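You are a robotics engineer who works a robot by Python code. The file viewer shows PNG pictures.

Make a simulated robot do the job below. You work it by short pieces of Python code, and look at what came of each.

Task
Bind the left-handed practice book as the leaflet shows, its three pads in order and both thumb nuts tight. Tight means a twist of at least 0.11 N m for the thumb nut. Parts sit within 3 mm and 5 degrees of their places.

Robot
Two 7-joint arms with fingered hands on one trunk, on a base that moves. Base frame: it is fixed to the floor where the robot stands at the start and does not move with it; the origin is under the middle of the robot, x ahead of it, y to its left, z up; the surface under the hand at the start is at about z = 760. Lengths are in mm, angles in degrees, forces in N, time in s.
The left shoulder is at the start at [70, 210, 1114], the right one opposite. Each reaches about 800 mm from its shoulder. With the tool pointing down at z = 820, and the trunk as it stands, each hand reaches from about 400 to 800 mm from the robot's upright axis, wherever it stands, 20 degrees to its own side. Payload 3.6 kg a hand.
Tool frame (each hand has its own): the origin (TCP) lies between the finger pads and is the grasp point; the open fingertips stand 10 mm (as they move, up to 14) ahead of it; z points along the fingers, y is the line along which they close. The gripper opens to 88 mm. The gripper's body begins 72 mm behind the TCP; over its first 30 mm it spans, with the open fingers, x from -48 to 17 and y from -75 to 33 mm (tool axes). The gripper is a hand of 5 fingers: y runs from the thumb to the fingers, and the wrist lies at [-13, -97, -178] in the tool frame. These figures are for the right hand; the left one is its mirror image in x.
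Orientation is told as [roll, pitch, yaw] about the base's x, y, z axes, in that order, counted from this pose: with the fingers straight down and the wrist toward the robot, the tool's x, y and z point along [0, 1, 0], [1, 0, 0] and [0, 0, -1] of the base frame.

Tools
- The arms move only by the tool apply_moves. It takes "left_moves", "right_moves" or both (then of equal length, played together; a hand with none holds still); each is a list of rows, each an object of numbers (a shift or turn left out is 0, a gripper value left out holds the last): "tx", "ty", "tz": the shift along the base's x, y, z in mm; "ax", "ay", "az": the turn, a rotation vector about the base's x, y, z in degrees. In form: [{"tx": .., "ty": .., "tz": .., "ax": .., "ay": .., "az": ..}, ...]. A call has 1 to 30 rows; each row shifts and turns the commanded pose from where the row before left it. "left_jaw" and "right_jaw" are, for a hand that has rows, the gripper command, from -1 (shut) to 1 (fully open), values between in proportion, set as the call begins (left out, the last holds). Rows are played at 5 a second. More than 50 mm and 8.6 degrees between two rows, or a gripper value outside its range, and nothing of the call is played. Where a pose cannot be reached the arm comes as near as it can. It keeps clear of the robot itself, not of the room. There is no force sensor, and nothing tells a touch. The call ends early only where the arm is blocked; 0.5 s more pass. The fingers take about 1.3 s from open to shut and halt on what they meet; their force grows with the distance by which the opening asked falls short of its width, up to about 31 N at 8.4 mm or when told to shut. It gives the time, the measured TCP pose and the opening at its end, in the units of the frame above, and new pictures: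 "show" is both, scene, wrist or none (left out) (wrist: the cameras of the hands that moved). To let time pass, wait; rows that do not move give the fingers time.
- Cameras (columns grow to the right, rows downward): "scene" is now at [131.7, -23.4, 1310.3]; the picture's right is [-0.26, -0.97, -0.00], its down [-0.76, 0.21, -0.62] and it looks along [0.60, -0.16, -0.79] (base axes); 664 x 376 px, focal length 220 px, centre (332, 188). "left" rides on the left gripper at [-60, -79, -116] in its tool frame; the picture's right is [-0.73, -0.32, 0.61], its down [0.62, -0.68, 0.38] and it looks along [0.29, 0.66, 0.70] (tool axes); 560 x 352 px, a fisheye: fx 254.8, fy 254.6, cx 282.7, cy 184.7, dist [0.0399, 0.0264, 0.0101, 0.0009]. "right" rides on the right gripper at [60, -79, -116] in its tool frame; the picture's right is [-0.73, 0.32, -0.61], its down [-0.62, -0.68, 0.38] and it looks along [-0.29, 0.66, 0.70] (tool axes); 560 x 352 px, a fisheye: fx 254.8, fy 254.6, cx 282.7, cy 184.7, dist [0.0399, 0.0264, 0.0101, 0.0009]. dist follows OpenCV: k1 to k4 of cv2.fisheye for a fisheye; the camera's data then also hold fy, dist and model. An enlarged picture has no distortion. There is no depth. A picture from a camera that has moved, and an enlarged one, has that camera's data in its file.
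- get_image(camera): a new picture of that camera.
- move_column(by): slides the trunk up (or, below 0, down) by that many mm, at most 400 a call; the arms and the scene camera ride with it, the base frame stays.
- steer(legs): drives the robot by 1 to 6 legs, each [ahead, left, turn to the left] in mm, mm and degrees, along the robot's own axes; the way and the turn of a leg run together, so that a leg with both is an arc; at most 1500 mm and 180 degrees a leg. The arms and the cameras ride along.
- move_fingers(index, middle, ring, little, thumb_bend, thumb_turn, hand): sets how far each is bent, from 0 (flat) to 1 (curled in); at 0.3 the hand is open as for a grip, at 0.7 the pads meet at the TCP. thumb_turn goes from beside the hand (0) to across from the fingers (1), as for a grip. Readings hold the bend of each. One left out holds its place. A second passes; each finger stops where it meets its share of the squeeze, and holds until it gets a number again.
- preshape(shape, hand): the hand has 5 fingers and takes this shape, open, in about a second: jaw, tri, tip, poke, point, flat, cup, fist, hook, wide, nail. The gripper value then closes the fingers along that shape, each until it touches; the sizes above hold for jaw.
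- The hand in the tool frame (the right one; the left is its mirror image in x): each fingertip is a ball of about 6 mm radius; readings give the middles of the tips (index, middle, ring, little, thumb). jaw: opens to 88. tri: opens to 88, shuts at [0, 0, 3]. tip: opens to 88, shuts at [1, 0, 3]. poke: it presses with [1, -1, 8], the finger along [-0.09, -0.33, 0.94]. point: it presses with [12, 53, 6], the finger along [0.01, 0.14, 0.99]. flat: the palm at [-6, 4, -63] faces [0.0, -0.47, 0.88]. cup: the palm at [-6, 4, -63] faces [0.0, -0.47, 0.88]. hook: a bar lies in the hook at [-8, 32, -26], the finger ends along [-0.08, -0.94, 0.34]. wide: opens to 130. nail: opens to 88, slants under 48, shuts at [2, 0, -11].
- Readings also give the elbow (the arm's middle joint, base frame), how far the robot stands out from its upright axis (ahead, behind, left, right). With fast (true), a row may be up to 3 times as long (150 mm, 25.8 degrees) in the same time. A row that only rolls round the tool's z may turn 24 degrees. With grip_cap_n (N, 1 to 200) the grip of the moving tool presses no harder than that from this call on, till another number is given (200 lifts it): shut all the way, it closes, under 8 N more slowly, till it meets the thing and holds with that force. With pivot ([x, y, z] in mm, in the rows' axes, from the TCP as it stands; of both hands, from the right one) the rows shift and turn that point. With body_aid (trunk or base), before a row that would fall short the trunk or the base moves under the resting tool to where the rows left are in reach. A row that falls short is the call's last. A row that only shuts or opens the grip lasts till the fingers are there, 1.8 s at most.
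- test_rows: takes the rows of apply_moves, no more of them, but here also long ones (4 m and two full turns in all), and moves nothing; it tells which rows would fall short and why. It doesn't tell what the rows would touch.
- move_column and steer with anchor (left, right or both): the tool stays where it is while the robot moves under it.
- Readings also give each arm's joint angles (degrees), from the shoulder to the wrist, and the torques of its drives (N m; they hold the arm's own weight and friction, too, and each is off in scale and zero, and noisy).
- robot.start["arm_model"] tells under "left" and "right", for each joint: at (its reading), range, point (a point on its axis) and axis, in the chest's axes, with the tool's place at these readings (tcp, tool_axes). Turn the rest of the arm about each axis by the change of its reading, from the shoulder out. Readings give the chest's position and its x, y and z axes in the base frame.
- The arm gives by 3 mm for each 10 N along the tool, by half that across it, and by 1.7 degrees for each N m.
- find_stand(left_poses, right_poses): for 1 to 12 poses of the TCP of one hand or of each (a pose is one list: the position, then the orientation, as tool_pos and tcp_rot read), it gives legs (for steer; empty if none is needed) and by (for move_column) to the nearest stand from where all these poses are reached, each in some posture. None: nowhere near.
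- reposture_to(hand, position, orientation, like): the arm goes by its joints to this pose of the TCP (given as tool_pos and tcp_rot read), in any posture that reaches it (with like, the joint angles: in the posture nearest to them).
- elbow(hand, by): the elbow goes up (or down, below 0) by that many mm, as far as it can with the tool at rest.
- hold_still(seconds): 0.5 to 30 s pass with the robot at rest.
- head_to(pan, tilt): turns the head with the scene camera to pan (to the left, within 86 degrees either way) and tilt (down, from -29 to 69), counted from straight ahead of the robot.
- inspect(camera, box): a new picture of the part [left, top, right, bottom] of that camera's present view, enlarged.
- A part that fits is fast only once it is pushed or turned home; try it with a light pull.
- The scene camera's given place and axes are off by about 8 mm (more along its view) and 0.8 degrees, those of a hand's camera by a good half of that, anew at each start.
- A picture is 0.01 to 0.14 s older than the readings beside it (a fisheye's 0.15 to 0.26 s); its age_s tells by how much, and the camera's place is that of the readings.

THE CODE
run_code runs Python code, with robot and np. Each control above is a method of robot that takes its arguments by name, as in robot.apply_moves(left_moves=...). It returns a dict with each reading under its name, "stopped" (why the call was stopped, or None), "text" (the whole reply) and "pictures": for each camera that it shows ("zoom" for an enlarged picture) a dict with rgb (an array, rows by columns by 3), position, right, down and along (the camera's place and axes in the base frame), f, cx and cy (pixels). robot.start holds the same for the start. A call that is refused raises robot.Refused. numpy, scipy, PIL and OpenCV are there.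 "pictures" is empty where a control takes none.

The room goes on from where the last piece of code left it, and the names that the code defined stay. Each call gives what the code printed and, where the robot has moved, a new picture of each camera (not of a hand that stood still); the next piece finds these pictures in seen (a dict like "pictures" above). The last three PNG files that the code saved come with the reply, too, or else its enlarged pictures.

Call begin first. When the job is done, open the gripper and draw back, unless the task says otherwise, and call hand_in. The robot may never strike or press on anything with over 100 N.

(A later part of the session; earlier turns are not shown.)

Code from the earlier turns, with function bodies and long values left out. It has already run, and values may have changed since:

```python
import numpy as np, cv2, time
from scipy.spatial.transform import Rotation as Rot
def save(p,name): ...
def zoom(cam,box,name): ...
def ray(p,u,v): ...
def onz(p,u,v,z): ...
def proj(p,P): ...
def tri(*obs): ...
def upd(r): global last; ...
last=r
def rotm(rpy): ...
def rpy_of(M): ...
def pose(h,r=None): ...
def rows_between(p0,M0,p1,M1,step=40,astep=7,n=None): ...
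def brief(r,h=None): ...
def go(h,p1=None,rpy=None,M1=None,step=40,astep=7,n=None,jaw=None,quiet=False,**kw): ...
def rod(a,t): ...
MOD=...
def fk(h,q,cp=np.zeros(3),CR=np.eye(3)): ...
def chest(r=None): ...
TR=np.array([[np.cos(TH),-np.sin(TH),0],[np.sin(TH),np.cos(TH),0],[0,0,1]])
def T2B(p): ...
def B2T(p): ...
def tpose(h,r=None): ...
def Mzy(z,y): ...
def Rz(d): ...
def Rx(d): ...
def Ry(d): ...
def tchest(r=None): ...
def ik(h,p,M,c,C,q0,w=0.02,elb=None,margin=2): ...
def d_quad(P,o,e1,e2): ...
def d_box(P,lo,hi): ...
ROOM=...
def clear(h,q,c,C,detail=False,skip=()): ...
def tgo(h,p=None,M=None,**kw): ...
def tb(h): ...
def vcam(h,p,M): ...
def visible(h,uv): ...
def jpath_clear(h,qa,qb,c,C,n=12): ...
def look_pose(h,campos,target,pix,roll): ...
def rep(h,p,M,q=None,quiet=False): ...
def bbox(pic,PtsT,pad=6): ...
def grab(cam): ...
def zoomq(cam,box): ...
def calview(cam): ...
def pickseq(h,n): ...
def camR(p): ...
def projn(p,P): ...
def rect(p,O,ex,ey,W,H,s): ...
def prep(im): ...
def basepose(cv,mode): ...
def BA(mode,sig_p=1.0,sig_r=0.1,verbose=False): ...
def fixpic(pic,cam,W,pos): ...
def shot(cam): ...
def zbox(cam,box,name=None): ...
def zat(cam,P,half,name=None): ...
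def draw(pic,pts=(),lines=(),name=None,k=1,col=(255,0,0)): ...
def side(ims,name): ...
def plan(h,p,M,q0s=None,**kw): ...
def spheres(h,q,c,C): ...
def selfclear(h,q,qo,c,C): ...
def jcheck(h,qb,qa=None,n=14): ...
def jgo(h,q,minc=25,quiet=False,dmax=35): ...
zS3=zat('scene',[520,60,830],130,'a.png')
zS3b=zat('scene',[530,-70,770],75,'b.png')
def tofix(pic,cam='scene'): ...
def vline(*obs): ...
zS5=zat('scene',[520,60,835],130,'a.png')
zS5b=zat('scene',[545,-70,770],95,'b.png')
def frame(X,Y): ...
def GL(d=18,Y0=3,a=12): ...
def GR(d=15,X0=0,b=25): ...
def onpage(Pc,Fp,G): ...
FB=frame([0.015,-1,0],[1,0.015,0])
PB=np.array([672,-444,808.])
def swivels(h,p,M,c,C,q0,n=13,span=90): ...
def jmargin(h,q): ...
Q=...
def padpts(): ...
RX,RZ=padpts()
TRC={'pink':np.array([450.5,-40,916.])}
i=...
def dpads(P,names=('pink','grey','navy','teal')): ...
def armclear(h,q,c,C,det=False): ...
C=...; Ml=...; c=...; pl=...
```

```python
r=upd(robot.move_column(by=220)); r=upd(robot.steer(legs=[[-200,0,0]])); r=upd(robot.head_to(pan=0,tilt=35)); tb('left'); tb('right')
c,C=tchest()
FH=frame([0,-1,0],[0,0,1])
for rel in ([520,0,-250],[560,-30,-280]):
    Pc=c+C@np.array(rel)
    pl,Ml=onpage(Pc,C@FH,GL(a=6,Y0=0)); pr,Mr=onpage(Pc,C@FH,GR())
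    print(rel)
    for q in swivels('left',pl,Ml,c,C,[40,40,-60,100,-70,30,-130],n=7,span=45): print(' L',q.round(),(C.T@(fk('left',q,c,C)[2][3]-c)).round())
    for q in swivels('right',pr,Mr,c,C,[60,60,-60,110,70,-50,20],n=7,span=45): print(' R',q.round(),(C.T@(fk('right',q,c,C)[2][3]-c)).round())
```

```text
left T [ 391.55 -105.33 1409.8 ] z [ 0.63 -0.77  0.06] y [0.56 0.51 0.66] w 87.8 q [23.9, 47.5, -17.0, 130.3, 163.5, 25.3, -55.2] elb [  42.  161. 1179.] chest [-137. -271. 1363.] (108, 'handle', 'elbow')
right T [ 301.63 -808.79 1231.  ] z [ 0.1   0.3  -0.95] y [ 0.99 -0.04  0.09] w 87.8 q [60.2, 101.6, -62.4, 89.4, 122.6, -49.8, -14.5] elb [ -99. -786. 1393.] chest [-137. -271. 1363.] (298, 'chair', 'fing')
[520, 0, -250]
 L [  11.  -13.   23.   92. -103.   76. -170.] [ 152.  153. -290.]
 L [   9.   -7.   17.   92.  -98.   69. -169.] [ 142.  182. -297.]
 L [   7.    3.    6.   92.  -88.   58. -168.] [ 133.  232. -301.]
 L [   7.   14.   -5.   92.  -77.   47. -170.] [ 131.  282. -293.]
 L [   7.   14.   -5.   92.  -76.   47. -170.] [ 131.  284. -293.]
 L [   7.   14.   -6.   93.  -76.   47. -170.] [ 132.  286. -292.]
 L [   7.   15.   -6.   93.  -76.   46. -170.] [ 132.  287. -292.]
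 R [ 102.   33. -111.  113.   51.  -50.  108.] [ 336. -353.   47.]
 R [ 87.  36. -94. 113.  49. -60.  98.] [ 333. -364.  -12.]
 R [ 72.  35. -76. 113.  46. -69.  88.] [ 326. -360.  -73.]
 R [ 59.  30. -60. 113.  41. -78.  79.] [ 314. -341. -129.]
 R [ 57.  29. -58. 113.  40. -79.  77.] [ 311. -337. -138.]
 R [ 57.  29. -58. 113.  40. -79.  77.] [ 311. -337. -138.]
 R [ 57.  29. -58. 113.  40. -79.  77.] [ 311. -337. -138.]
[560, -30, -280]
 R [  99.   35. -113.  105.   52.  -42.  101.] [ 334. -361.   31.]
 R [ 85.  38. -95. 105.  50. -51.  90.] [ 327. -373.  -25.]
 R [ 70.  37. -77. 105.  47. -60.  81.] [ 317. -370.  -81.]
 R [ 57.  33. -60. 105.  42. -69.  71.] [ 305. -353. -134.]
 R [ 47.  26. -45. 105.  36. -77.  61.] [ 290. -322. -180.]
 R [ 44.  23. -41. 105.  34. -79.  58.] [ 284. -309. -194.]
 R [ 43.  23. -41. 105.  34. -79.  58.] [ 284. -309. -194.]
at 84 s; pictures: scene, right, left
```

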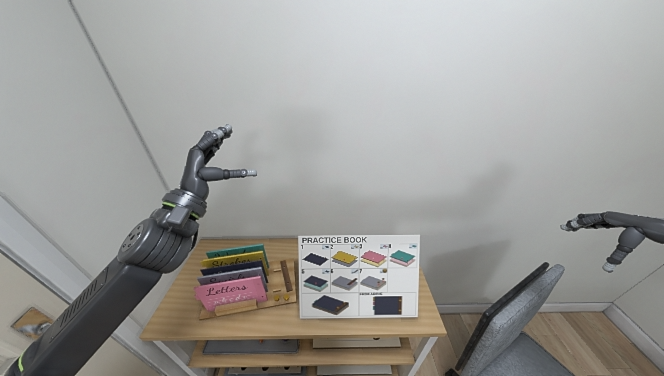

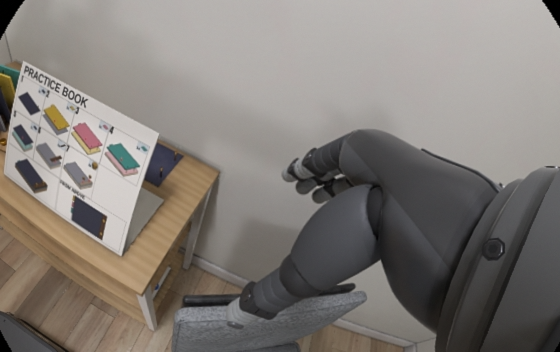

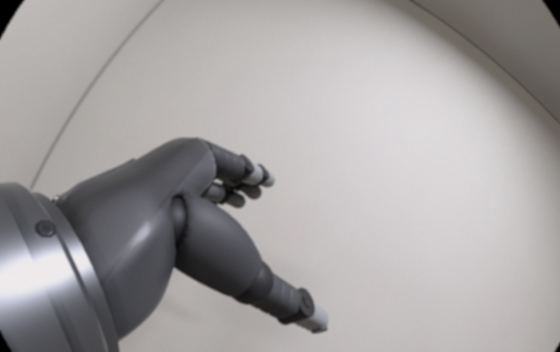

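```python
c,C=tchest()
Pc=c+C@np.array([540,-20,-260]); pl,Ml=onpage(Pc,C@FH,GL(a=6,Y0=0))
QH=swivels('left',pl,Ml,c,C,[55,60,-70,100,-100,-25,-110],n=9,span=40)
for q in QH: print(' L',q.round(),(C.T@(fk('left',q,c,C)[2][3]-c)).round())
def jgo(h,q,minc=25,quiet=False,dmax=35,verbose=False,tol=25):
    ck=jcheck(h,q)
    if ck[0][0]<minc: raise Exception('path too near: '+str(ck))
    qa=np.array(last[h+'_joint angles']);q=np.array(q,float);n=int(np.ceil(np.abs(q-qa).max()/dmax)) or 1
    for i in range(1,n+1):
        qq=qa+(q-qa)*i/n; c,C=tchest(); p,M,_,_=fk(h,qq,c,C); t0=last['time']; r=rep(h,p,M,qq,True)
        qn=np.array(last[h+'_joint angles'])
        if verbose: print(qq.round(),'->',qn.round(),round(last['time']-t0,1),'s')
        if r['stopped'] or np.abs(qn-qq).max()>tol: print('POSTURE DIFFERS',qq.round(),qn.round()); tb(h); return None
    if not quiet: tb(h)
    return r
r=jgo('left',[50,50,-60,100,60,25,-100],verbose=True,tol=60)
```

```text
L [  34.   42.  -63.   86. -162.  -25.  -54.] [ 216.  400. -194.]
 L [  34.   42.  -63.   86. -162.  -25.  -54.] [ 216.  400. -194.]
 L [  38.   44.  -68.   86. -153.  -26.  -60.] [ 224.  404. -184.]
 L [  47.   45.  -82.   86. -135.  -30.  -72.] [ 242.  410. -159.]
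 L [  56.   45.  -96.   86. -121.  -35.  -81.] [ 262.  410. -134.]
 L [  65.   44. -110.   86. -110.  -41.  -85.] [ 281.  405. -109.]
 L [  73.   41. -123.   86. -101.  -48.  -88.] [300. 395. -86.]
 L [  80.   37. -134.   86.  -93.  -55.  -89.] [318. 379. -64.]
 L [  85.   32. -145.   86.  -86.  -62.  -89.] [335. 359. -46.]
[ 33.  48. -31. 120. 129.  25. -70.] -> [ 37.  53. -38. 121. 126.  30. -64.] 1.3 s
[ 41.  49. -46. 110.  94.  25. -85.] -> [ 41.  50. -45. 111.  95.  25. -86.] 2.0 s
[  50.   50.  -60.  100.   60.   25. -100.] -> [  54.   52.  -66.  100.   65.   28. -103.] 1.3 s
left T [ 488.67 -128.88 1318.5 ] z [ 0.86 -0.06  0.51] y [-0.11 -0.99  0.07] w 87.8 q [54.0, 51.9, -65.8, 100.5, 65.3, 28.1, -103.1] elb [ 109.  165. 1251.] chest [-136. -271. 1364.] (150, 'handle', 'elbow')
at 88 s; pictures: scene, left
```

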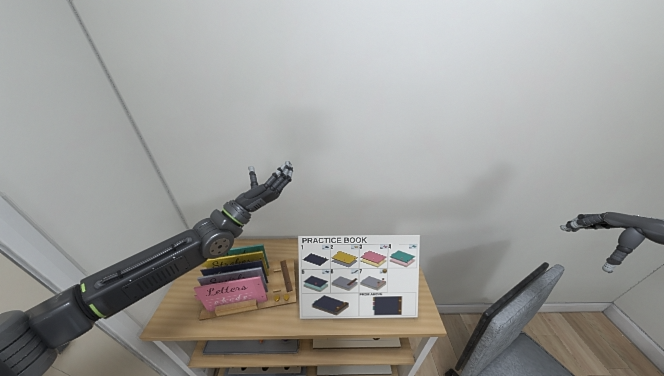

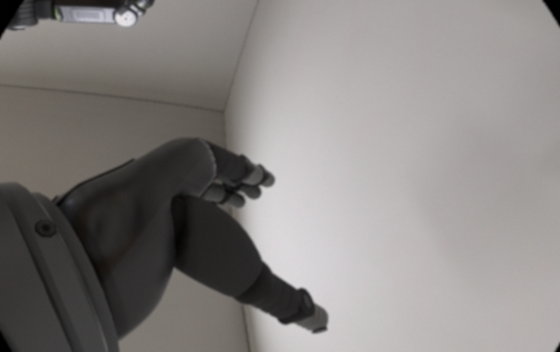

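```python
r=upd(robot.move_column(by=35))
QP=np.array([90,32,-125,73,-10,18,-80.]); QHL=np.array([60,45,-102,86,-115,-38,-83.])
r=jgo('left',QP,verbose=True,tol=60)
c,C=tchest()
for t in np.linspace(0,1,7):
    p,M,pts,_=fk('left',QP+(QHL-QP)*t,c,C); print(p-c,M[:,2],M[:,1],(p+M[:,2]*190-c).round())
```

```text
[ 66.  45. -86.  91.  40.  25. -95.] -> [ 66.  46. -85.  92.  40.  25. -95.] 1.3 s
[  78.   39. -105.   82.   15.   21.  -88.] -> [  79.   40. -106.   84.   16.   21.  -88.] 1.3 s
[  90.   32. -125.   73.  -10.   18.  -80.] -> [  90.   33. -124.   74.  -12.   18.  -79.] 1.3 s
left T [ 519.16 -190.71 1124.4 ] z [ 0.52 -0.85 -0.02] y [-0.02  0.01 -1.  ] w 87.8 q [89.5, 32.9, -123.8, 73.7, -12.2, 17.9, -79.0] elb [ 206.   87. 1377.] chest [-135. -271. 1396.] (55, 'leaf', 'fing')
[ 655.88   79.44 -271.84] [ 0.52 -0.85 -0.02] [-0.02  0.01 -1.  ] [ 755.  -83. -275.]
[ 653.59   90.28 -297.13] [ 0.49 -0.87 -0.04] [ 0.19  0.15 -0.97] [ 747.  -75. -305.]
[ 649.93   95.43 -307.44] [ 0.45 -0.89 -0.03] [ 0.41  0.24 -0.88] [ 735.  -74. -314.]
[ 640.63   94.2  -305.08] [ 0.39 -0.92  0.  ] [ 0.64  0.27 -0.72] [ 714.  -81. -305.]
[ 621.55   87.53 -293.58] [ 0.3  -0.95  0.05] [ 0.82  0.23 -0.52] [ 678.  -94. -284.]
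[ 589.67   77.69 -277.48] [ 0.17 -0.98  0.09] [ 0.95  0.14 -0.27] [ 623. -109. -260.]
[ 543.76   67.87 -261.85] [ 0.01 -0.99  0.11] [ 1.    0.01 -0.02] [ 546. -121. -240.]
at 93 s; pictures: scene, right, left
```

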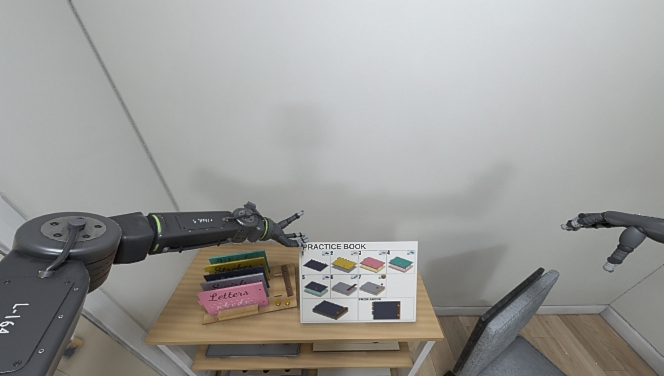

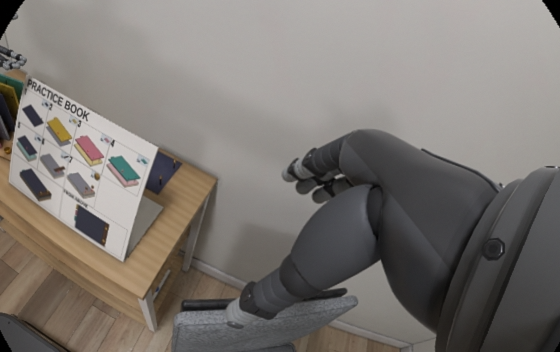

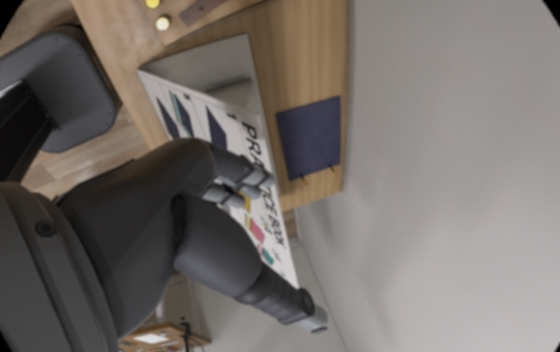

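```python
c,C=tchest(); sp=shot('scene')['position']
pt=c+np.array([430,-170,-60]); d=pt-sp; d/=np.linalg.norm(d)
zz=np.array([0.45,0.9,0]); zz-=d*(zz@d); zz/=np.linalg.norm(zz); yy=np.cross(zz,d); yy*=np.sign(yy[2])
Mt=Mzy(zz,yy)
Q=swivels('right',pt,Mt,c,C,[50,50,-60,110,60,-20,60],n=5,span=30)
for q in Q: print(q.round(),jcheck('right',q))
r=jgo('right',Q[2],verbose=True,tol=60)
r=upd(robot.head_to(pan=-28,tilt=35))
ims=[]
for w in (24,7):
    upd(robot.apply_moves(right_moves=[{}]*6,right_jaw=w/44-1)); print(last['right_grip_width'],last['right_bend'],last['right_fingertips'])
    p,M=tpose('right'); z=zat('scene',p+M@np.array([0,-15,-45]),75)
    im,_=rect(z,p+M@np.array([0,-90,-130]),M[:,2],M[:,1],640,600,4); im=im.copy()
    for k in range(0,160,10): cv2.line(im,(k*4,0),(k*4,600),(255,0,0) if k==130 else (0,160,255) if k%50==30 else (200,200,200),1)
    for k in range(0,150,10): cv2.line(im,(0,k*4),(640,k*4),(255,0,0) if k==90 else (0,160,255) if k%50==40 else (200,200,200),1)
    ims.append(im)
side(ims,'a.png')
```

```text
[ 111.   79. -145.  135.   92.   57.   22.] ((261, 'leaf', 'fing'), array([328, 143]))
[ 111.   79. -145.  135.   92.   57.   22.] ((261, 'leaf', 'fing'), array([328, 143]))
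[ 33.  83. -63. 135.  87.  45.  22.] ((268, 'leaf', 'fing'), array([331, 143]))
[ -7.  72. -17. 135.  80.  31.  24.] ((248, 'leaf', 'fing'), array([323, 143]))
[-13.  58.  -5. 135.  66.  17.  34.] ((230, 'leaf', 'fing'), array([303, 143]))
[ 52.  95. -63. 105. 110. -18.  -2.] -> [ 56.  96. -67. 106. 108. -19.   0.] 1.4 s
[ 43.  89. -63. 120.  99.  13.  10.] -> [ 50.  90. -70. 120. 101.  13.   8.] 1.3 s
[ 33.  83. -63. 135.  87.  45.  22.] -> [ 36.  83. -65. 136.  88.  45.  21.] 1.3 s
right T [ 295.69 -439.83 1336.6 ] z [ 0.47  0.88 -0.03] y [ 0.59 -0.29  0.76] w 87.8 q [35.9, 83.2, -65.0, 135.6, 88.3, 44.9, 21.2] elb [ -25. -781. 1350.] chest [-135. -271. 1395.] (372, 'chair', 'elbow')
23.3 [0.59, 0.6, 0.59, 0.59, 0.59, 1.0] [[5.8, 18.1, 2.7], [-9.5, 16.7, 3.4], [-23.1, 17.8, -0.5], [-36.0, 19.8, -9.9], [0.2, -19.5, 2.4]]
5.6 [0.67, 0.66, 0.67, 0.66, 0.68, 1.0] [[4.8, 9.5, 2.8], [-8.8, 10.9, 3.3], [-22.8, 9.6, -0.3], [-35.8, 12.9, -9.7], [-0.7, -9.6, 2.9]]
at 103 s; pictures: scene, right, a.png
```

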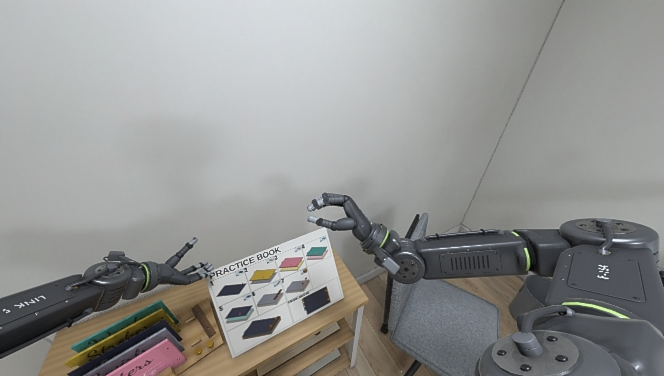

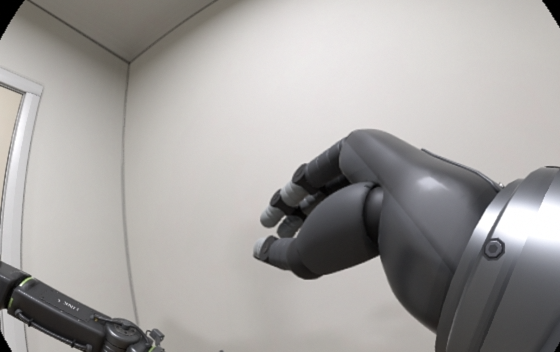

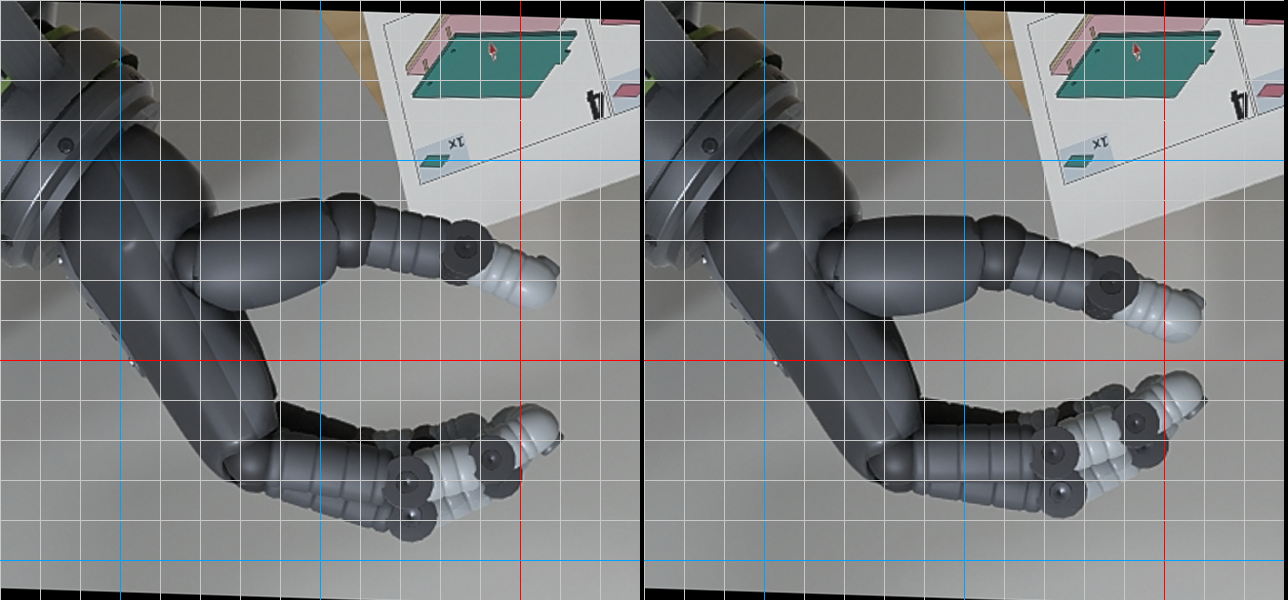

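```python
p0,M0=tpose('left'); xa=M0[:,0]
tgo('left',p0+[0,0,30],Rot.from_rotvec(xa*np.radians(-7)).as_matrix()@M0,step=15,astep=3)
tgo('left',p0+[0,0,30]-M0[:,2]*50,None,step=15,astep=3)
tgo('left',p0,M0,step=15,astep=3)
print(last['text'].split('\n')[-8:])
r=jgo('left',QHL,verbose=True,tol=60)
```

```text
left T [ 519.72 -191.13 1151.5 ] z [ 0.52 -0.84 -0.14] y [-0.09  0.11 -0.99] w 87.8 q [102.1, 28.3, -136.2, 76.7, -12.9, 19.7, -67.3] elb [ 211.   67. 1434.] chest [-135. -271. 1395.] (83, 'leaf', 'fing')
left T [ 495.03 -148.24 1155.8 ] z [ 0.52 -0.84 -0.14] y [-0.09  0.11 -0.99] w 87.8 q [105.1, 36.7, -137.9, 84.7, -15.5, 19.2, -69.2] elb [ 191.  105. 1441.] chest [-135. -270. 1395.] (98, 'leaf', 'fing')
left T [ 522.61 -189.48 1122.  ] z [ 0.52 -0.86 -0.02] y [-0.02  0.01 -1.  ] w 87.8 q [89.0, 32.9, -122.9, 73.0, -14.0, 18.7, -77.8] elb [ 205.   84. 1374.] chest [-135. -270. 1395.] (54, 'leaf', 'fing')
['right_elbow: [-141.8, -768.8, 1350.2]', "left joints allow a turn about the tool's z of: [150.0, -50.0]", 'trunk travel left (down, up): [-932.0, 8.0]', 'robot x, y, heading: [-179.0, -241.3, -9.1]', 'stands out: [673.0, 267.0, 433.0, 580.0]', 'chest position: [-174.1, -247.2, 1394.7]', 'chest axes: [[0.988, -0.1544, -0.0026], [0.1544, 0.988, 0.0006], [0.0025, -0.001, 1.0]]', 'head pan, tilt: [-28.0, 35.0]']
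Traceback (most recent call last):
  File "code40", line 7, in <module>
    r=jgo('left',QHL,verbose=True,tol=60)
  File "code37", line 8, in jgo
    if ck[0][0]<minc: raise Exception('path too near: '+str(ck))
                      ^^^^^^^^^^^^^^^^^^^^^^^^^^^^^^^^^^^^^^^^^^
Exception: path too near: ((21, 'leaf', 'fing'), array([293, 137]))
at 107 s; pictures: scene
```

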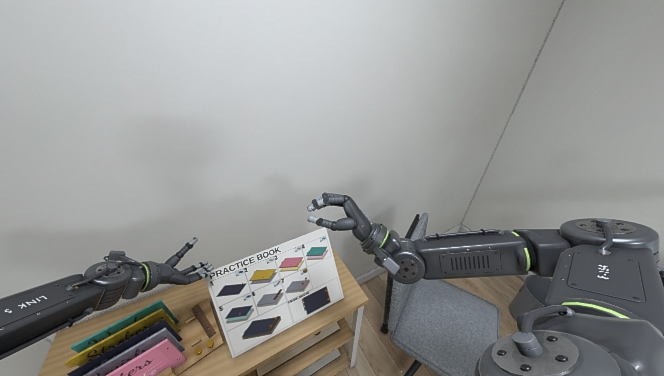

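```python
HELD={'left':None,'right':None}   # (centre, axes) of a held plate in the tool frame
_sp2=spheres
def spheres(h,q,c,C):
    out=_sp2(h,q,c,C)
    if HELD[h] is not None:
        p,M,_,_=fk(h,q,c,C); pc,Fh=HELD[h]
        for a in np.linspace(-105,105,7):
            for b in np.linspace(-74,74,5):
                out.append(('pad',p+M@(pc+Fh@np.array([a,b,0])),4))
    return out
def held_from(G): return (-G[1].T@G[0],G[1].T)
c,C=tchest()
p,M,_,_=fk('left',QP,c,C); QPh,e=ik('left',p+[-15,0,85],M,c,C,QP,elb=fk('left',QP,c,C)[2][3]+[0,0,50]); print(QPh.round(),e)
Pc=c+C@np.array([540,-20,-250]); GLL=GL(d=15,a=6,Y0=0); GRR=GR(d=10,b=8)
pl,Ml=onpage(Pc,C@FH,GLL); QHL,e=ik('left',pl,Ml,c,C,QHL); print(QHL.round(),e)
HELD['left']=held_from(GLL); print(jcheck('left',QHL,QPh)); HELD['left']=None
pr,Mr=onpage(Pc,C@FH,GRR)
for q in swivels('right',pr,Mr,c,C,[80,45,-85,113,60,-55,70],n=7,span=36): print(' R',q.round(),(C.T@(fk('right',q,c,C)[2][3]-c)).round())
FRK=frame(RX,[0,0,1])
def padc(n): return TRC[n]-RX*105+np.array([0,0,-74])
for hd,cu,cv,cz in ((0,80,-150,1200),(10,75,-150,1200),(10,75,-110,1200),(20,60,-130,1200)):
    for n in ('pink','teal'):
        pr,Mr=onpage(padc(n),FRK,GRR); c2=np.array([cu,cv,cz]);q,e=ik('right',pr,Mr,c2,Rz(hd),[80,20,-85,80,60,-55,70])
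        print(hd,cv,n,q.round(),round(e,1),fk('right',q,c2,Rz(hd))[2][3].round(),armclear('right',q,c2,Rz(hd),True))
```

```text
[ 106.   35. -132.   85.  -13.   17.  -69.] 0.02111184595757765
[  61.   46. -102.   88. -116.  -37.  -83.] 0.0006181779470869065
((72, 'leaf', 'fing'), array([135, 141]))
 R [ 117.   21. -125.  106.   66.  -51.  101.] [ 338. -297.  119.]
 R [ 108.   26. -114.  106.   62.  -60.   95.] [ 345. -318.   78.]
 R [  98.   29. -101.  106.   57.  -68.   90.] [ 349. -331.   34.]
 R [ 87.  29. -89. 106.  52. -76.  84.] [ 349. -334.  -13.]
 R [ 83.  29. -84. 106.  50. -79.  82.] [ 348. -333.  -30.]
 R [ 83.  29. -84. 106.  50. -79.  82.] [ 348. -333.  -30.]
 R [ 83.  29. -84. 106.  50. -79.  82.] [ 348. -333.  -30.]
0 -150 pink [  86.  -15. -109.   99.   45.  -79.  118.] 0.0 [ 436. -253. 1172.] [125.  93. 267. 267.]
0 -150 teal [ 76. -16. -97.  66.  43. -67.  86.] 0.0 [ 426. -247. 1128.] [ 86.  78. 212. 241.]
10 -150 pink [  91.   -7. -113.  106.   47.  -79.  127.] 0.0 [ 464. -230. 1197.] [133.  93. 239. 267.]
10 -150 teal [ 76.  -2. -96.  77.  41. -72.  92.] 0.0 [ 463. -253. 1127.] [ 70.  78. 212. 241.]
10 -110 pink [  94.   -1. -116.  114.   46.  -79.  131.] 0.0 [ 474. -219. 1208.] [140.  93. 229. 267.]
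10 -110 teal [ 76.   6. -95.  87.  39. -73.  93.] 0.0 [ 472. -254. 1124.] [ 65.  78. 212. 241.]
20 -130 pink [  96.    6. -119.  116.   47.  -79.  135.] 0.0 [ 486. -204. 1220.] [144.  93. 217. 267.]
20 -130 teal [ 76.  16. -94.  90.  39. -75.  96.] 0.0 [ 490. -254. 1125.] [ 57.  78. 212. 241.]
at 107 s; pictures: none, as the robot has not moved
```

```python
r=jgo('left',QPh,verbose=True); r=jgo('left',QHL,verbose=True)
QPARK=np.array([55,25,-20,110,-116,-37,-83.])
r=jgo('left',QPARK,verbose=True)
for hd,cu,cv,cz in ((0,60,-150,1280),(0,60,-110,1280),(8,50,-120,1280),(8,20,-120,1260),(0,30,-100,1260)):
    for n in ('pink','yellow','teal'):
        pr,Mr=onpage(padc(n),FRK,GRR); c2=np.array([cu,cv,cz]);q,e=ik('right',pr,Mr,c2,Rz(hd),[80,10,-100,80,50,-60,90],margin=8)
        print(hd,cu,cv,n,q.round(),round(e,1),fk('right',q,c2,Rz(hd))[2][3].round(),armclear('right',q,c2,Rz(hd),True))
```

```text
[ 106.   35. -132.   85.  -13.   17.  -69.] -> [ 106.   36. -132.   86.  -16.   17.  -67.] 1.8 s
left T [ 505.25 -192.41 1207.5 ] z [ 0.52 -0.85 -0.02] y [-0.02  0.01 -1.  ] w 87.8 q [105.9, 36.0, -131.5, 86.3, -15.5, 16.9, -66.6] elb [ 195.  103. 1449.] chest [-135. -270. 1395.] (139, 'leaf', 'fing')
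[  91.   39. -122.   87.  -49.   -1.  -72.] -> [  90.   40. -121.   87.  -40.   -2.  -82.] 1.3 s
[  76.   43. -112.   88.  -82.  -19.  -78.] -> [  74.   44. -108.   89.  -83.  -17.  -78.] 1.4 s
[  61.   46. -102.   88. -116.  -37.  -83.] -> [  61.   47. -101.   89. -116.  -37.  -84.] 1.4 s
left T [ 404.44 -202.6  1147.6 ] z [ 0.   -0.99  0.1 ] y [ 1.    0.   -0.01] w 87.8 q [60.6, 46.7, -101.4, 88.7, -115.7, -36.7, -83.6] elb [ 134.  142. 1284.] chest [-134. -270. 1400.] (125, 'leaf', 'fing')
[  59.   39.  -74.   96. -116.  -37.  -83.] -> [  66.   41.  -84.   96. -109.  -42.  -86.] 1.2 s
[  57.   32.  -47.  103. -116.  -37.  -83.] -> [ 84.  42. -84. 103. -92. -62. -91.] 1.3 s
POSTURE DIFFERS [  57.   32.  -47.  103. -116.  -37.  -83.] [ 84.  42. -84. 103. -92. -62. -91.]
left T [ 368.32 -193.09 1574.4 ] z [-0.32 -0.59  0.74] y [0.84 0.18 0.51] w 87.8 q [84.0, 42.5, -84.5, 103.2, -91.5, -61.5, -91.2] elb [ 183.  125. 1379.] chest [-136. -270. 1403.] (193, 'lwall', 'elbow')
0 60 -150 pink [  74.  -15. -114.   88.   34.  -73.  114.] 0.0 [ 403. -256. 1188.] [158.  93. 300. 267.]
0 60 -150 yellow [ 58. -15. -90.  63.  24. -66.  82.] 1.5 [ 374. -251. 1130.] [117.  77. 248. 250.]
0 60 -150 teal [ 60. -15. -90.  57.  27. -58.  79.] 13.8 [ 379. -251. 1138.] [101.  76. 216. 259.]
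0 60 -110 pink [  77.   -9. -117.   97.   33.  -73.  118.] 0.0 [ 417. -247. 1201.] [160.  93. 286. 267.]
0 60 -110 yellow [  72.   -9. -107.   73.   36.  -61.   96.] 0.0 [ 409. -243. 1179.] [120.  78. 248. 248.]
0 60 -110 teal [  72.  -12. -107.   62.   41.  -55.   89.] 0.0 [ 405. -227. 1181.] [114.  78. 212. 241.]
8 50 -120 pink [  81.   -4. -120.  100.   35.  -73.  125.] 0.0 [ 435. -232. 1218.] [160.  93. 268. 267.]
8 50 -120 yellow [  73.   -1. -106.   78.   36.  -63.  100.] 0.0 [ 429. -245. 1182.] [114.  78. 248. 248.]
8 50 -120 teal [  73.   -3. -106.   68.   39.  -58.   94.] 0.0 [ 426. -231. 1184.] [108.  78. 212. 241.]
8 20 -120 pink [  79.    1. -113.   98.   36.  -73.  116.] 0.0 [ 410. -252. 1193.] [158.  93. 293. 267.]
8 20 -120 yellow [  75.   -1. -105.   73.   40.  -61.   95.] 0.0 [ 403. -244. 1176.] [121.  78. 248. 248.]
8 20 -120 teal [  75.   -4. -104.   62.   44.  -55.   88.] 0.0 [ 398. -227. 1176.] [114.  78. 212. 241.]
0 30 -100 pink [  76.   -4. -111.   97.   33.  -73.  111.] 0.0 [ 391. -262. 1178.] [158.  93. 312. 267.]
0 30 -100 yellow [  74.   -8. -106.   71.   40.  -59.   91.] 0.0 [ 385. -241. 1173.] [126.  78. 248. 248.]
0 30 -100 teal [  74.  -11. -105.   59.   45.  -53.   83.] 0.0 [ 380. -221. 1173.] [119.  78. 212. 241.]
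at 115 s; pictures: scene, left
```

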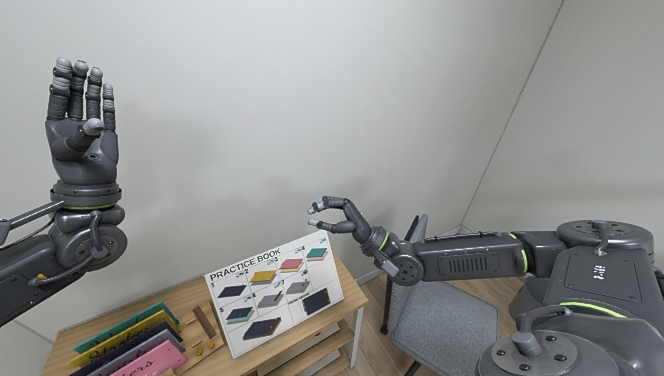

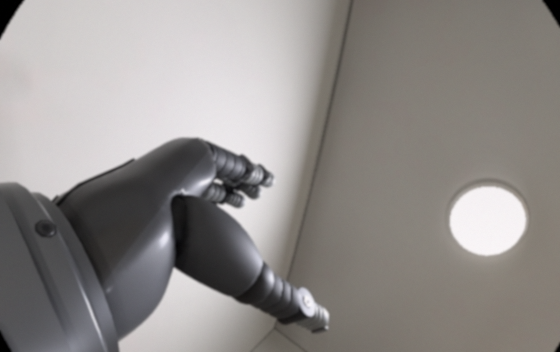

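```python
QPARK=np.array([100,30,-88,103,-91,-58,-91.])
r=jgo('left',QPARK,verbose=True)
QHR=np.array([105,27,-110,106,60,-62,93.])
r=jgo('right',QHR,verbose=True)
STA=np.array([45,-105,1280.])
pr,Mr=onpage(padc('yellow'),FRK,GRR); QPICK,e=ik('right',pr+[0,0,30],Mr,STA,np.eye(3),[80,-5,-110,75,40,-60,95],margin=8); print(QPICK.round(),e)
if r: r=jgo('right',QPICK,verbose=True)
r=upd(robot.head_to(pan=20,tilt=50))
```

```text
[100.  30. -88. 103. -91. -58. -91.] -> [104.  30. -92. 104. -88. -61. -92.] 1.9 s
left T [ 279.75 -297.61 1657.8 ] z [-0.58 -0.57  0.58] y [ 0.73 -0.05  0.68] w 87.8 q [103.8, 30.4, -92.4, 103.9, -88.0, -61.3, -91.7] elb [ 204.   69. 1471.] chest [-136. -270. 1403.] (249, 'lwall', 'elbow')
[ 53.  69. -77. 127.  80.  19.  40.] -> [ 60.  69. -84. 128.  84.  21.  37.] 1.6 s
[ 70.  55. -88. 120.  73.  -8.  57.] -> [ 68.  55. -86. 121.  73.  -9.  57.] 1.4 s
[ 88.  41. -99. 113.  67. -35.  75.] -> [ 84.  41. -96. 114.  65. -37.  75.] 1.3 s
[ 105.   27. -110.  106.   60.  -62.   93.] -> [ 103.   28. -106.  107.   59.  -65.   91.] 2.0 s
right T [ 409.42 -294.39 1227.1 ] z [ 0.01  0.14 -0.99] y [1.   0.   0.02] w 5.6 q [102.7, 28.1, -105.9, 106.9, 59.1, -65.1, 91.4] elb [ 209. -602. 1462.] chest [-134. -269. 1407.] (241, 'leaf', 'fing')
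[  78.   -8. -108.   75.   42.  -60.   96.] 0.0006797591775654028
[  90.   10. -107.   91.   51.  -63.   94.] -> [  90.   10. -106.   92.   50.  -64.   93.] 1.4 s
[  78.   -8. -108.   75.   42.  -60.   96.] -> [ 66.  -6. -92.  76.  31. -69.  84.] 2.1 s
right T [ 359.78  -83.84 1065.4 ] z [-0.03  0.14 -0.99] y [ 0.98  0.17 -0.  ] w 5.6 q [65.8, -5.6, -92.2, 76.1, 30.9, -69.3, 84.2] elb [ 203. -421. 1283.] chest [-133. -268. 1405.] (149, 'pads', 'fing')
at 129 s; pictures: scene, right, left
```

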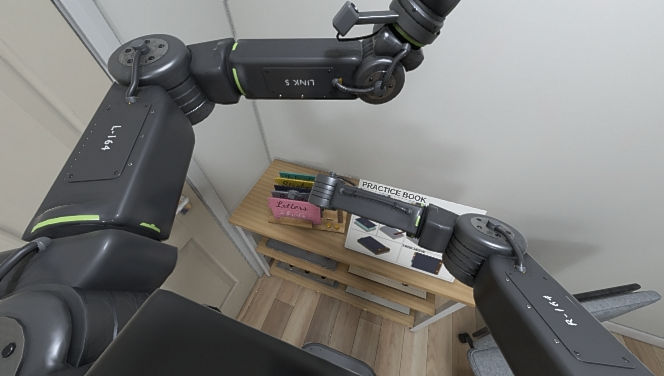

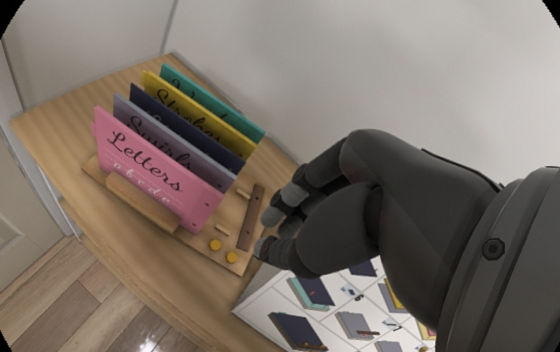

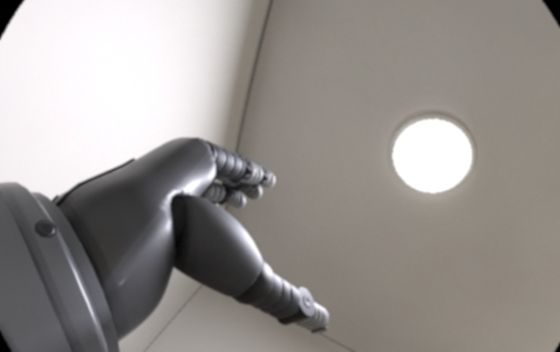

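```python
def heading():
    c,C=tchest(); return np.degrees(np.arctan2(C[1,0],C[0,0]))
def drive(cu=None,cv=None,hd=None,quiet=False,**kw):
    c,C=tchest(); h0=heading()
    tgt=np.array([c[0] if cu is None else cu,c[1] if cv is None else cv,c[2]])
    d=Rz(h0).T@(tgt-c); legs=[]
    if np.hypot(d[0],d[1])>2: legs.append([float(d[0]),float(d[1]),0])
    if hd is not None and abs(hd-h0)>0.3: legs.append([0,0,float(hd-h0)])
    if legs: r=upd(robot.steer(legs=legs,**kw))
    if not quiet: tb('left');tb('right');print('heading',round(heading(),1))
def column(z,quiet=True):
    c,C=tchest(); lo,hi=last['trunk travel left (down, up)']
    by=float(np.clip(z-c[2],lo,hi))
    while abs(by)>1:
        b=float(np.clip(by,-400,400)); r=upd(robot.move_column(by=b)); by-=b
        if r['stopped']: print('STOPPED',r['stopped']); break
    if not quiet: tb('left');tb('right')
def predict(cu,cv,cz,hd):
    c=np.array([cu,cv,cz]);C=Rz(hd)
    for h in ('left','right'): print(' pred',h,fk(h,last[h+'_joint angles'],c,C)[0].round(),clear(h,last[h+'_joint angles'],c,C))
B1=shot('right'); zB1=zat('right',[515,70,850],150,'a.png'); zB1b=zat('right',[530,-75,775],100)
predict(45,-105,1405,0)
drive(45,-105,0)
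B2=shot('right'); zB2_=zat('right',[515,70,900],150,'b.png')
```

```text
pred left [ 455. -129. 1661.] (82, 'lwall', 'elbow')
 pred right [ 538.   83. 1068.] (140, 'pads', 'fing')
left T [ 456.02 -133.   1659.  ] z [-0.58 -0.57  0.58] y [ 0.73 -0.04  0.68] w 87.8 q [103.9, 30.5, -92.5, 104.3, -87.9, -61.5, -92.0] elb [ 378.  234. 1472.] chest [  42. -108. 1405.] (85, 'lwall', 'elbow')
right T [ 535.4    78.34 1066.1 ] z [-0.03  0.14 -0.99] y [ 0.98  0.18 -0.  ] w 5.6 q [65.7, -5.6, -92.2, 76.2, 30.8, -69.4, 84.3] elb [ 382. -255. 1280.] chest [  42. -108. 1405.] (138, 'pads', 'fing')
heading 0.0
at 131 s; pictures: scene, right, left, a.png, b.png
```

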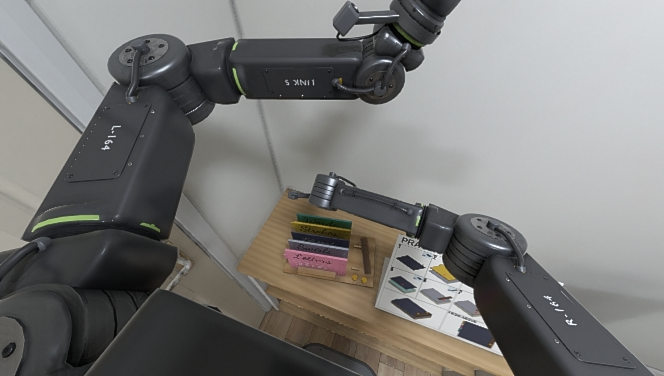

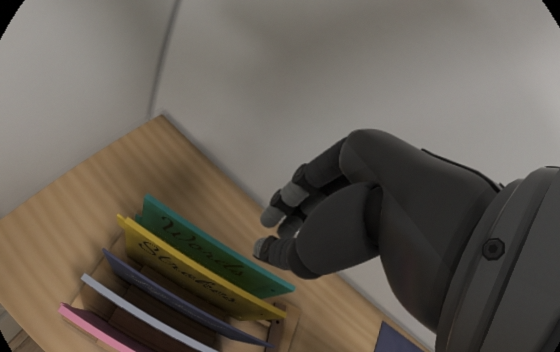

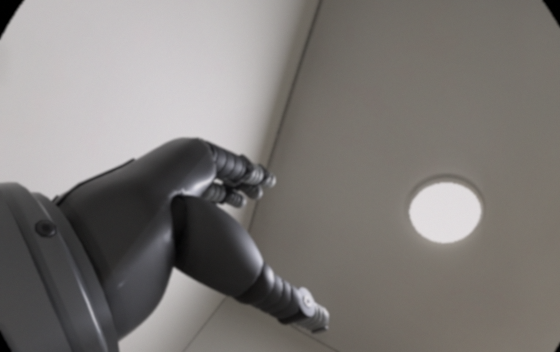

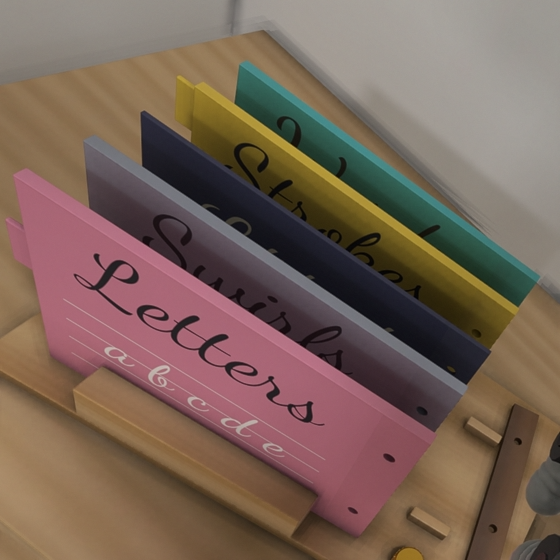

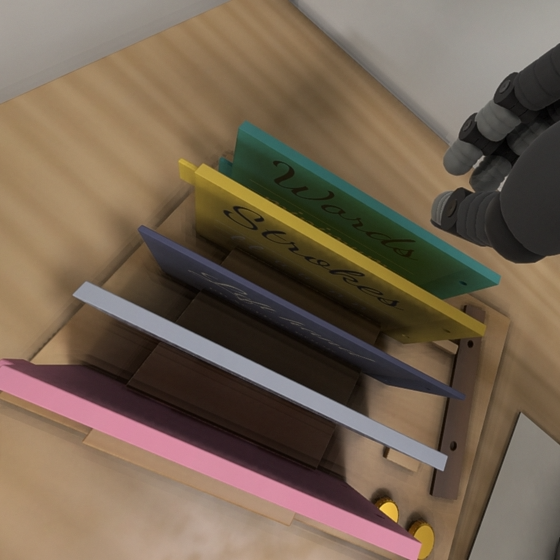

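```python
E={}
for n,a,b in (('yLf',(194,88),(197,174)),('yLb',(202,82),(204,164)),('yRf',(513,318),(482,336)),('yRb',(519,311),(487,327)),
 ('tLf',(238,66),(239,130)),('tLb',(246,61),(246,122)),('tRf',(535,284),(496,284)),('tRb',(541,278),(501,277)),
 ('nLf',(140,114),(139,231)),('nLb',(145,111),(142,226)),('nRf',(487,356),(462,399)),('nRb',(490,352),(464,395)),
 ('gLf',(83,144),(73,294)),('gLb',(93,137),(84,282)),('gRf',(462,396),(443,470)),('gRb',(468,387),(448,457)),('pRf',(427,445),(416,558)),('pRb',(435,433),(422,545))):
    X,e=tri((zB1,*a),(zB2_,*b)); E[n]=X; print(n,X,e,'rack n',round(-X@RZ,1),'along',round(X@RX,1))
print('pL',onz(zB1,13,178,916),onz(zB1,24,169,916))
```

```text
yLf [515.66 182.03 918.19] [1.33, 1.33] rack n 539.6 along -87.8
yLb [522.08 183.96 918.77] [1.09, 1.09] rack n 546.3 along -88.6
yRf [551.38 -23.05 916.52] [0.99, 0.99] rack n 538.5 along 120.3
yRb [557.47 -22.68 918.43] [1.03, 1.03] rack n 544.5 along 121.0
tLf [550.2  188.26 918.44] [1.08, 1.08] rack n 574.7 along -87.9
tLb [556.71 189.46 919.28] [0.93, 0.93] rack n 581.3 along -87.9
tRf [587.26 -16.35 916.36] [0.4, 0.4] rack n 575.0 along 120.0
tRb [592.9  -16.43 918.72] [0.44, 0.44] rack n 580.5 along 121.1
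nLf [478.48 175.96 918.46] [0.97, 0.97] rack n 502.0 along -88.5
nLb [481.11 176.55 919.18] [0.51, 0.51] rack n 504.7 along -88.6
nRf [514.39 -28.69 916.74] [0.79, 0.79] rack n 501.1 along 119.3
nRb [516.61 -28.26 918.25] [0.57, 0.57] rack n 503.3 along 119.2
gLf [445.33 171.67 915.94] [0.48, 0.48] rack n 468.6 along -90.1
gLb [450.89 172.56 917.29] [0.44, 0.44] rack n 474.2 along -90.0
gRf [480.66 -35.02 918.24] [0.87, 0.87] rack n 466.8 along 119.5
gRb [486.61 -33.95 919.72] [0.82, 0.82] rack n 472.8 along 119.5
pRf [445.46 -40.46 917.2 ] [1.59, 1.59] rack n 431.2 along 118.7
pRb [450.91 -39.07 920.98] [1.17, 1.17] rack n 436.8 along 118.3
pL [409.73 166.18 916.  ] [416.19 168.71 916.  ]
at 131 s; pictures: none, as the robot has not moved
```

```python
NMID=dict(pink=434.0,grey=470.3,navy=502.8,yellow=542.2,teal=577.9); ZTOP=917.5
def padc(n): return -RZ*NMID[n]+RX*15.7+np.array([0,0,ZTOP-74])
for n in NMID: TRC[n]=padc(n)+RX*105+[0,0,74]
def jaw(h,w,n=5,**kw):
    r=upd(robot.apply_moves(**{h+'_moves':[{}]*n,h+'_jaw':float(np.clip(w/44-1,-1,1))},**kw)); print(h,'width',r[h+'_grip_width'],r[h+'_fingertips']); return r
jaw('right',18)
GRR=GR(d=9,b=6)
pr,Mr=onpage(padc('yellow'),FRK,GRR); pr=pr+RZ*1.0
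column(1290)
tgo('right',pr+[0,0,28],Mr,step=15,astep=3)
print(pr)
C1=shot('right'); z=zat('right',pr+[0,0,15],55); sS=shot('scene'); zs=zat('scene',pr+[0,0,15],55)
top=[padc('yellow')+RX*a+RZ*b+[0,0,74] for a,b in ((-105,3),(105,3),(105,-3),(-105,-3),(-105,3))]
def tips(h):
    p,M=tpose(h); return [p+M@np.array(t) for t in last[h+'_fingertips']]
side([draw(z,tips('right'),[top]),draw(zs,tips('right'),[top])],'a.png')
```

```text
right width 16.5 [[5.5, 14.5, 2.7], [-8.6, 15.0, 4.3], [-22.9, 16.1, 0.1], [-36.0, 17.2, -10.0], [-0.6, -16.1, 3.1]]
right T [535.8   79.72 934.6 ] z [-0.02  0.1  -0.99] y [0.98 0.18 0.  ] w 16.7 q [64.4, -7.2, -93.3, 73.2, 29.5, -69.0, 83.6] elb [ 380. -249. 1160.] chest [  43. -106. 1290.] (7, 'pads', 'fing')
[535.32  80.34 908.5 ]
at 136 s; pictures: scene, right, left, a.png
```

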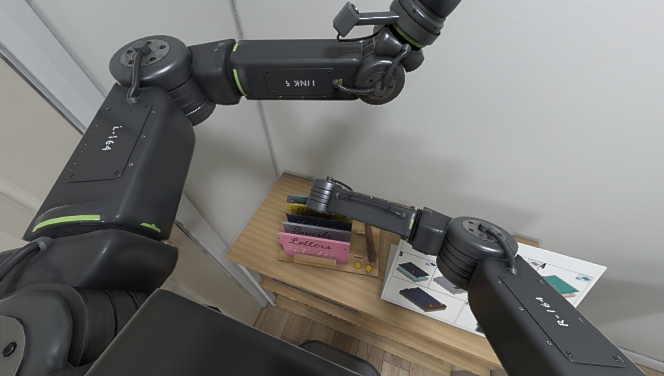

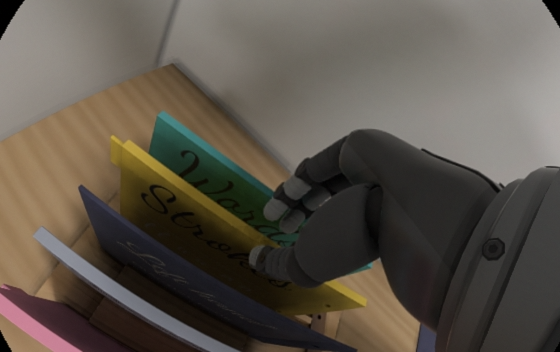

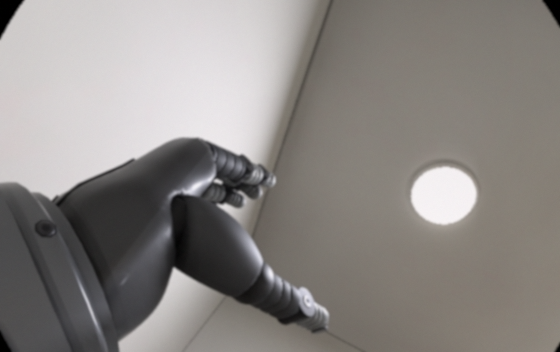

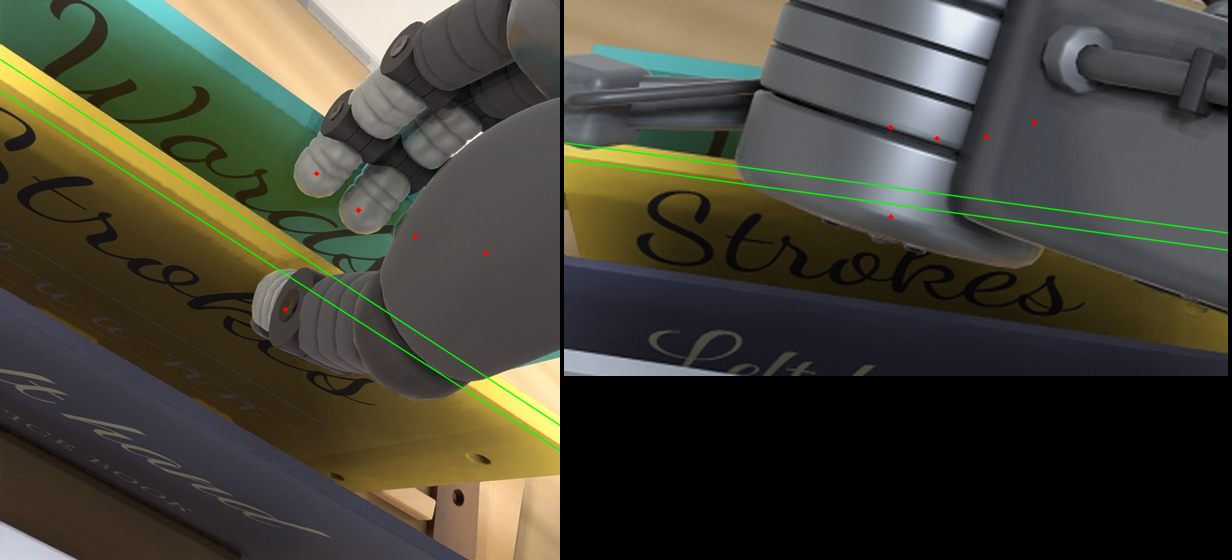

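```python
def rel(h,d=(0,0,0),rv=(0,0,0),n=None,step=10,astep=3,quiet=False,**kw):
    d=TR@np.array(d,float);rv=TR@np.array(rv,float)
    if n is None: n=int(max(1,np.ceil(np.linalg.norm(d)/step),np.ceil(np.linalg.norm(rv)/astep)))
    row=dict(tx=d[0]/n,ty=d[1]/n,tz=d[2]/n,ax=rv[0]/n,ay=rv[1]/n,az=rv[2]/n); row={k:float(v) for k,v in row.items()}
    for i in range(0,n,30):
        r=upd(robot.apply_moves(**{h+'_moves':[row]*min(30,n-i)},**kw))
        if r['stopped']: break
    if not quiet: tb(h)
    return r
rel('right',-RZ*2.0)
rel('right',[0,0,-27],step=6)
C2=shot('right'); z=zat('right',pr+[0,0,5],55); side([draw(z,tips('right'),[top]),C2],'a.png')
```

```text
right T [539.03  81.12 937.6 ] z [-0.02  0.1  -0.99] y [0.98 0.18 0.  ] w 16.7 q [64.6, -7.4, -93.2, 72.6, 29.7, -68.8, 83.2] elb [ 378. -253. 1160.] chest [  43. -106. 1290.] (9, 'pads', 'fing')
right T [537.18  81.34 909.2 ] z [-0.02  0.1  -0.99] y [0.98 0.18 0.  ] w 16.7 q [61.8, -8.4, -94.4, 68.7, 27.3, -65.6, 83.4] elb [ 372. -243. 1149.] chest [  43. -106. 1290.] (-19, 'pads', 'fing')
at 138 s; pictures: scene, right, a.png
```

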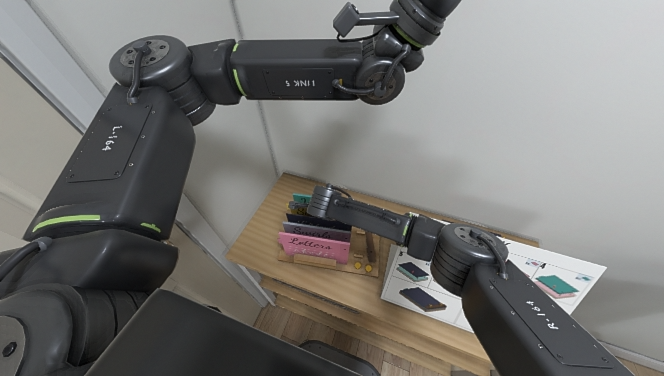

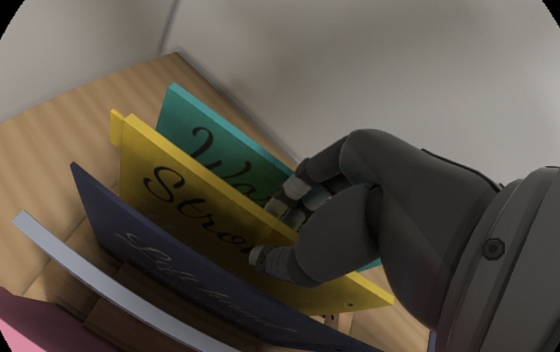

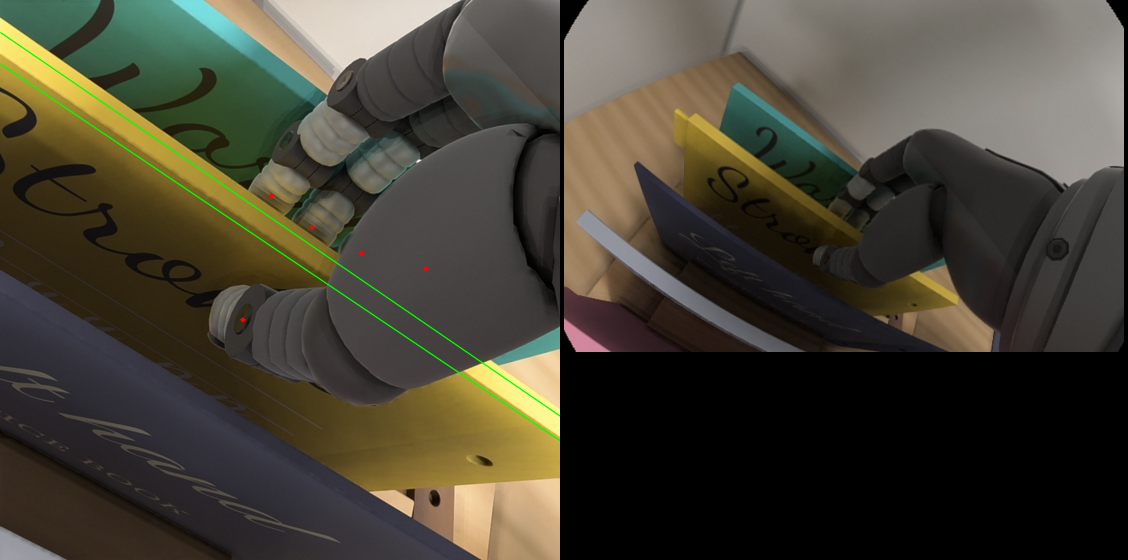

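```python
jaw('right',0,n=6); print(last['right_bend']); t0=np.array(last['right_joint torques'])
rel('right',[0,0,40],step=6); print(last['right_grip_width'],last['right_fingertips'],last['right_joint torques'],t0)
C3=shot('right'); zs=zat('scene',[520,80,880],130,'a.png')
```

```text
right width 0.0 [[5.1, 5.9, 2.8], [-7.0, 6.2, 3.1], [-23.8, 5.7, 1.4], [-35.9, 4.8, -10.8], [0.7, -8.6, 2.9]]
[0.7, 0.7, 0.7, 0.71, 0.7, 1.0]
right T [538.14  80.98 946.7 ] z [-0.02  0.1  -0.99] y [0.99 0.17 0.  ] w 0.0 q [64.7, -7.2, -91.3, 74.0, 29.4, -71.1, 82.6] elb [ 383. -247. 1162.] chest [  44. -106. 1291.] (21, 'pads', 'fing')
0.0 [[4.2, 7.5, 3.0], [-7.2, 5.3, 2.8], [-21.1, 1.0, -1.3], [-35.1, 2.6, -11.0], [3.5, -6.0, 1.8]] [13.4, -3.32, 5.89, 2.46, -0.57, 0.14, -0.02] [12.33 -3.5   5.27  2.66 -0.36  0.17  0.17]
at 141 s; pictures: scene, right, a.png
```

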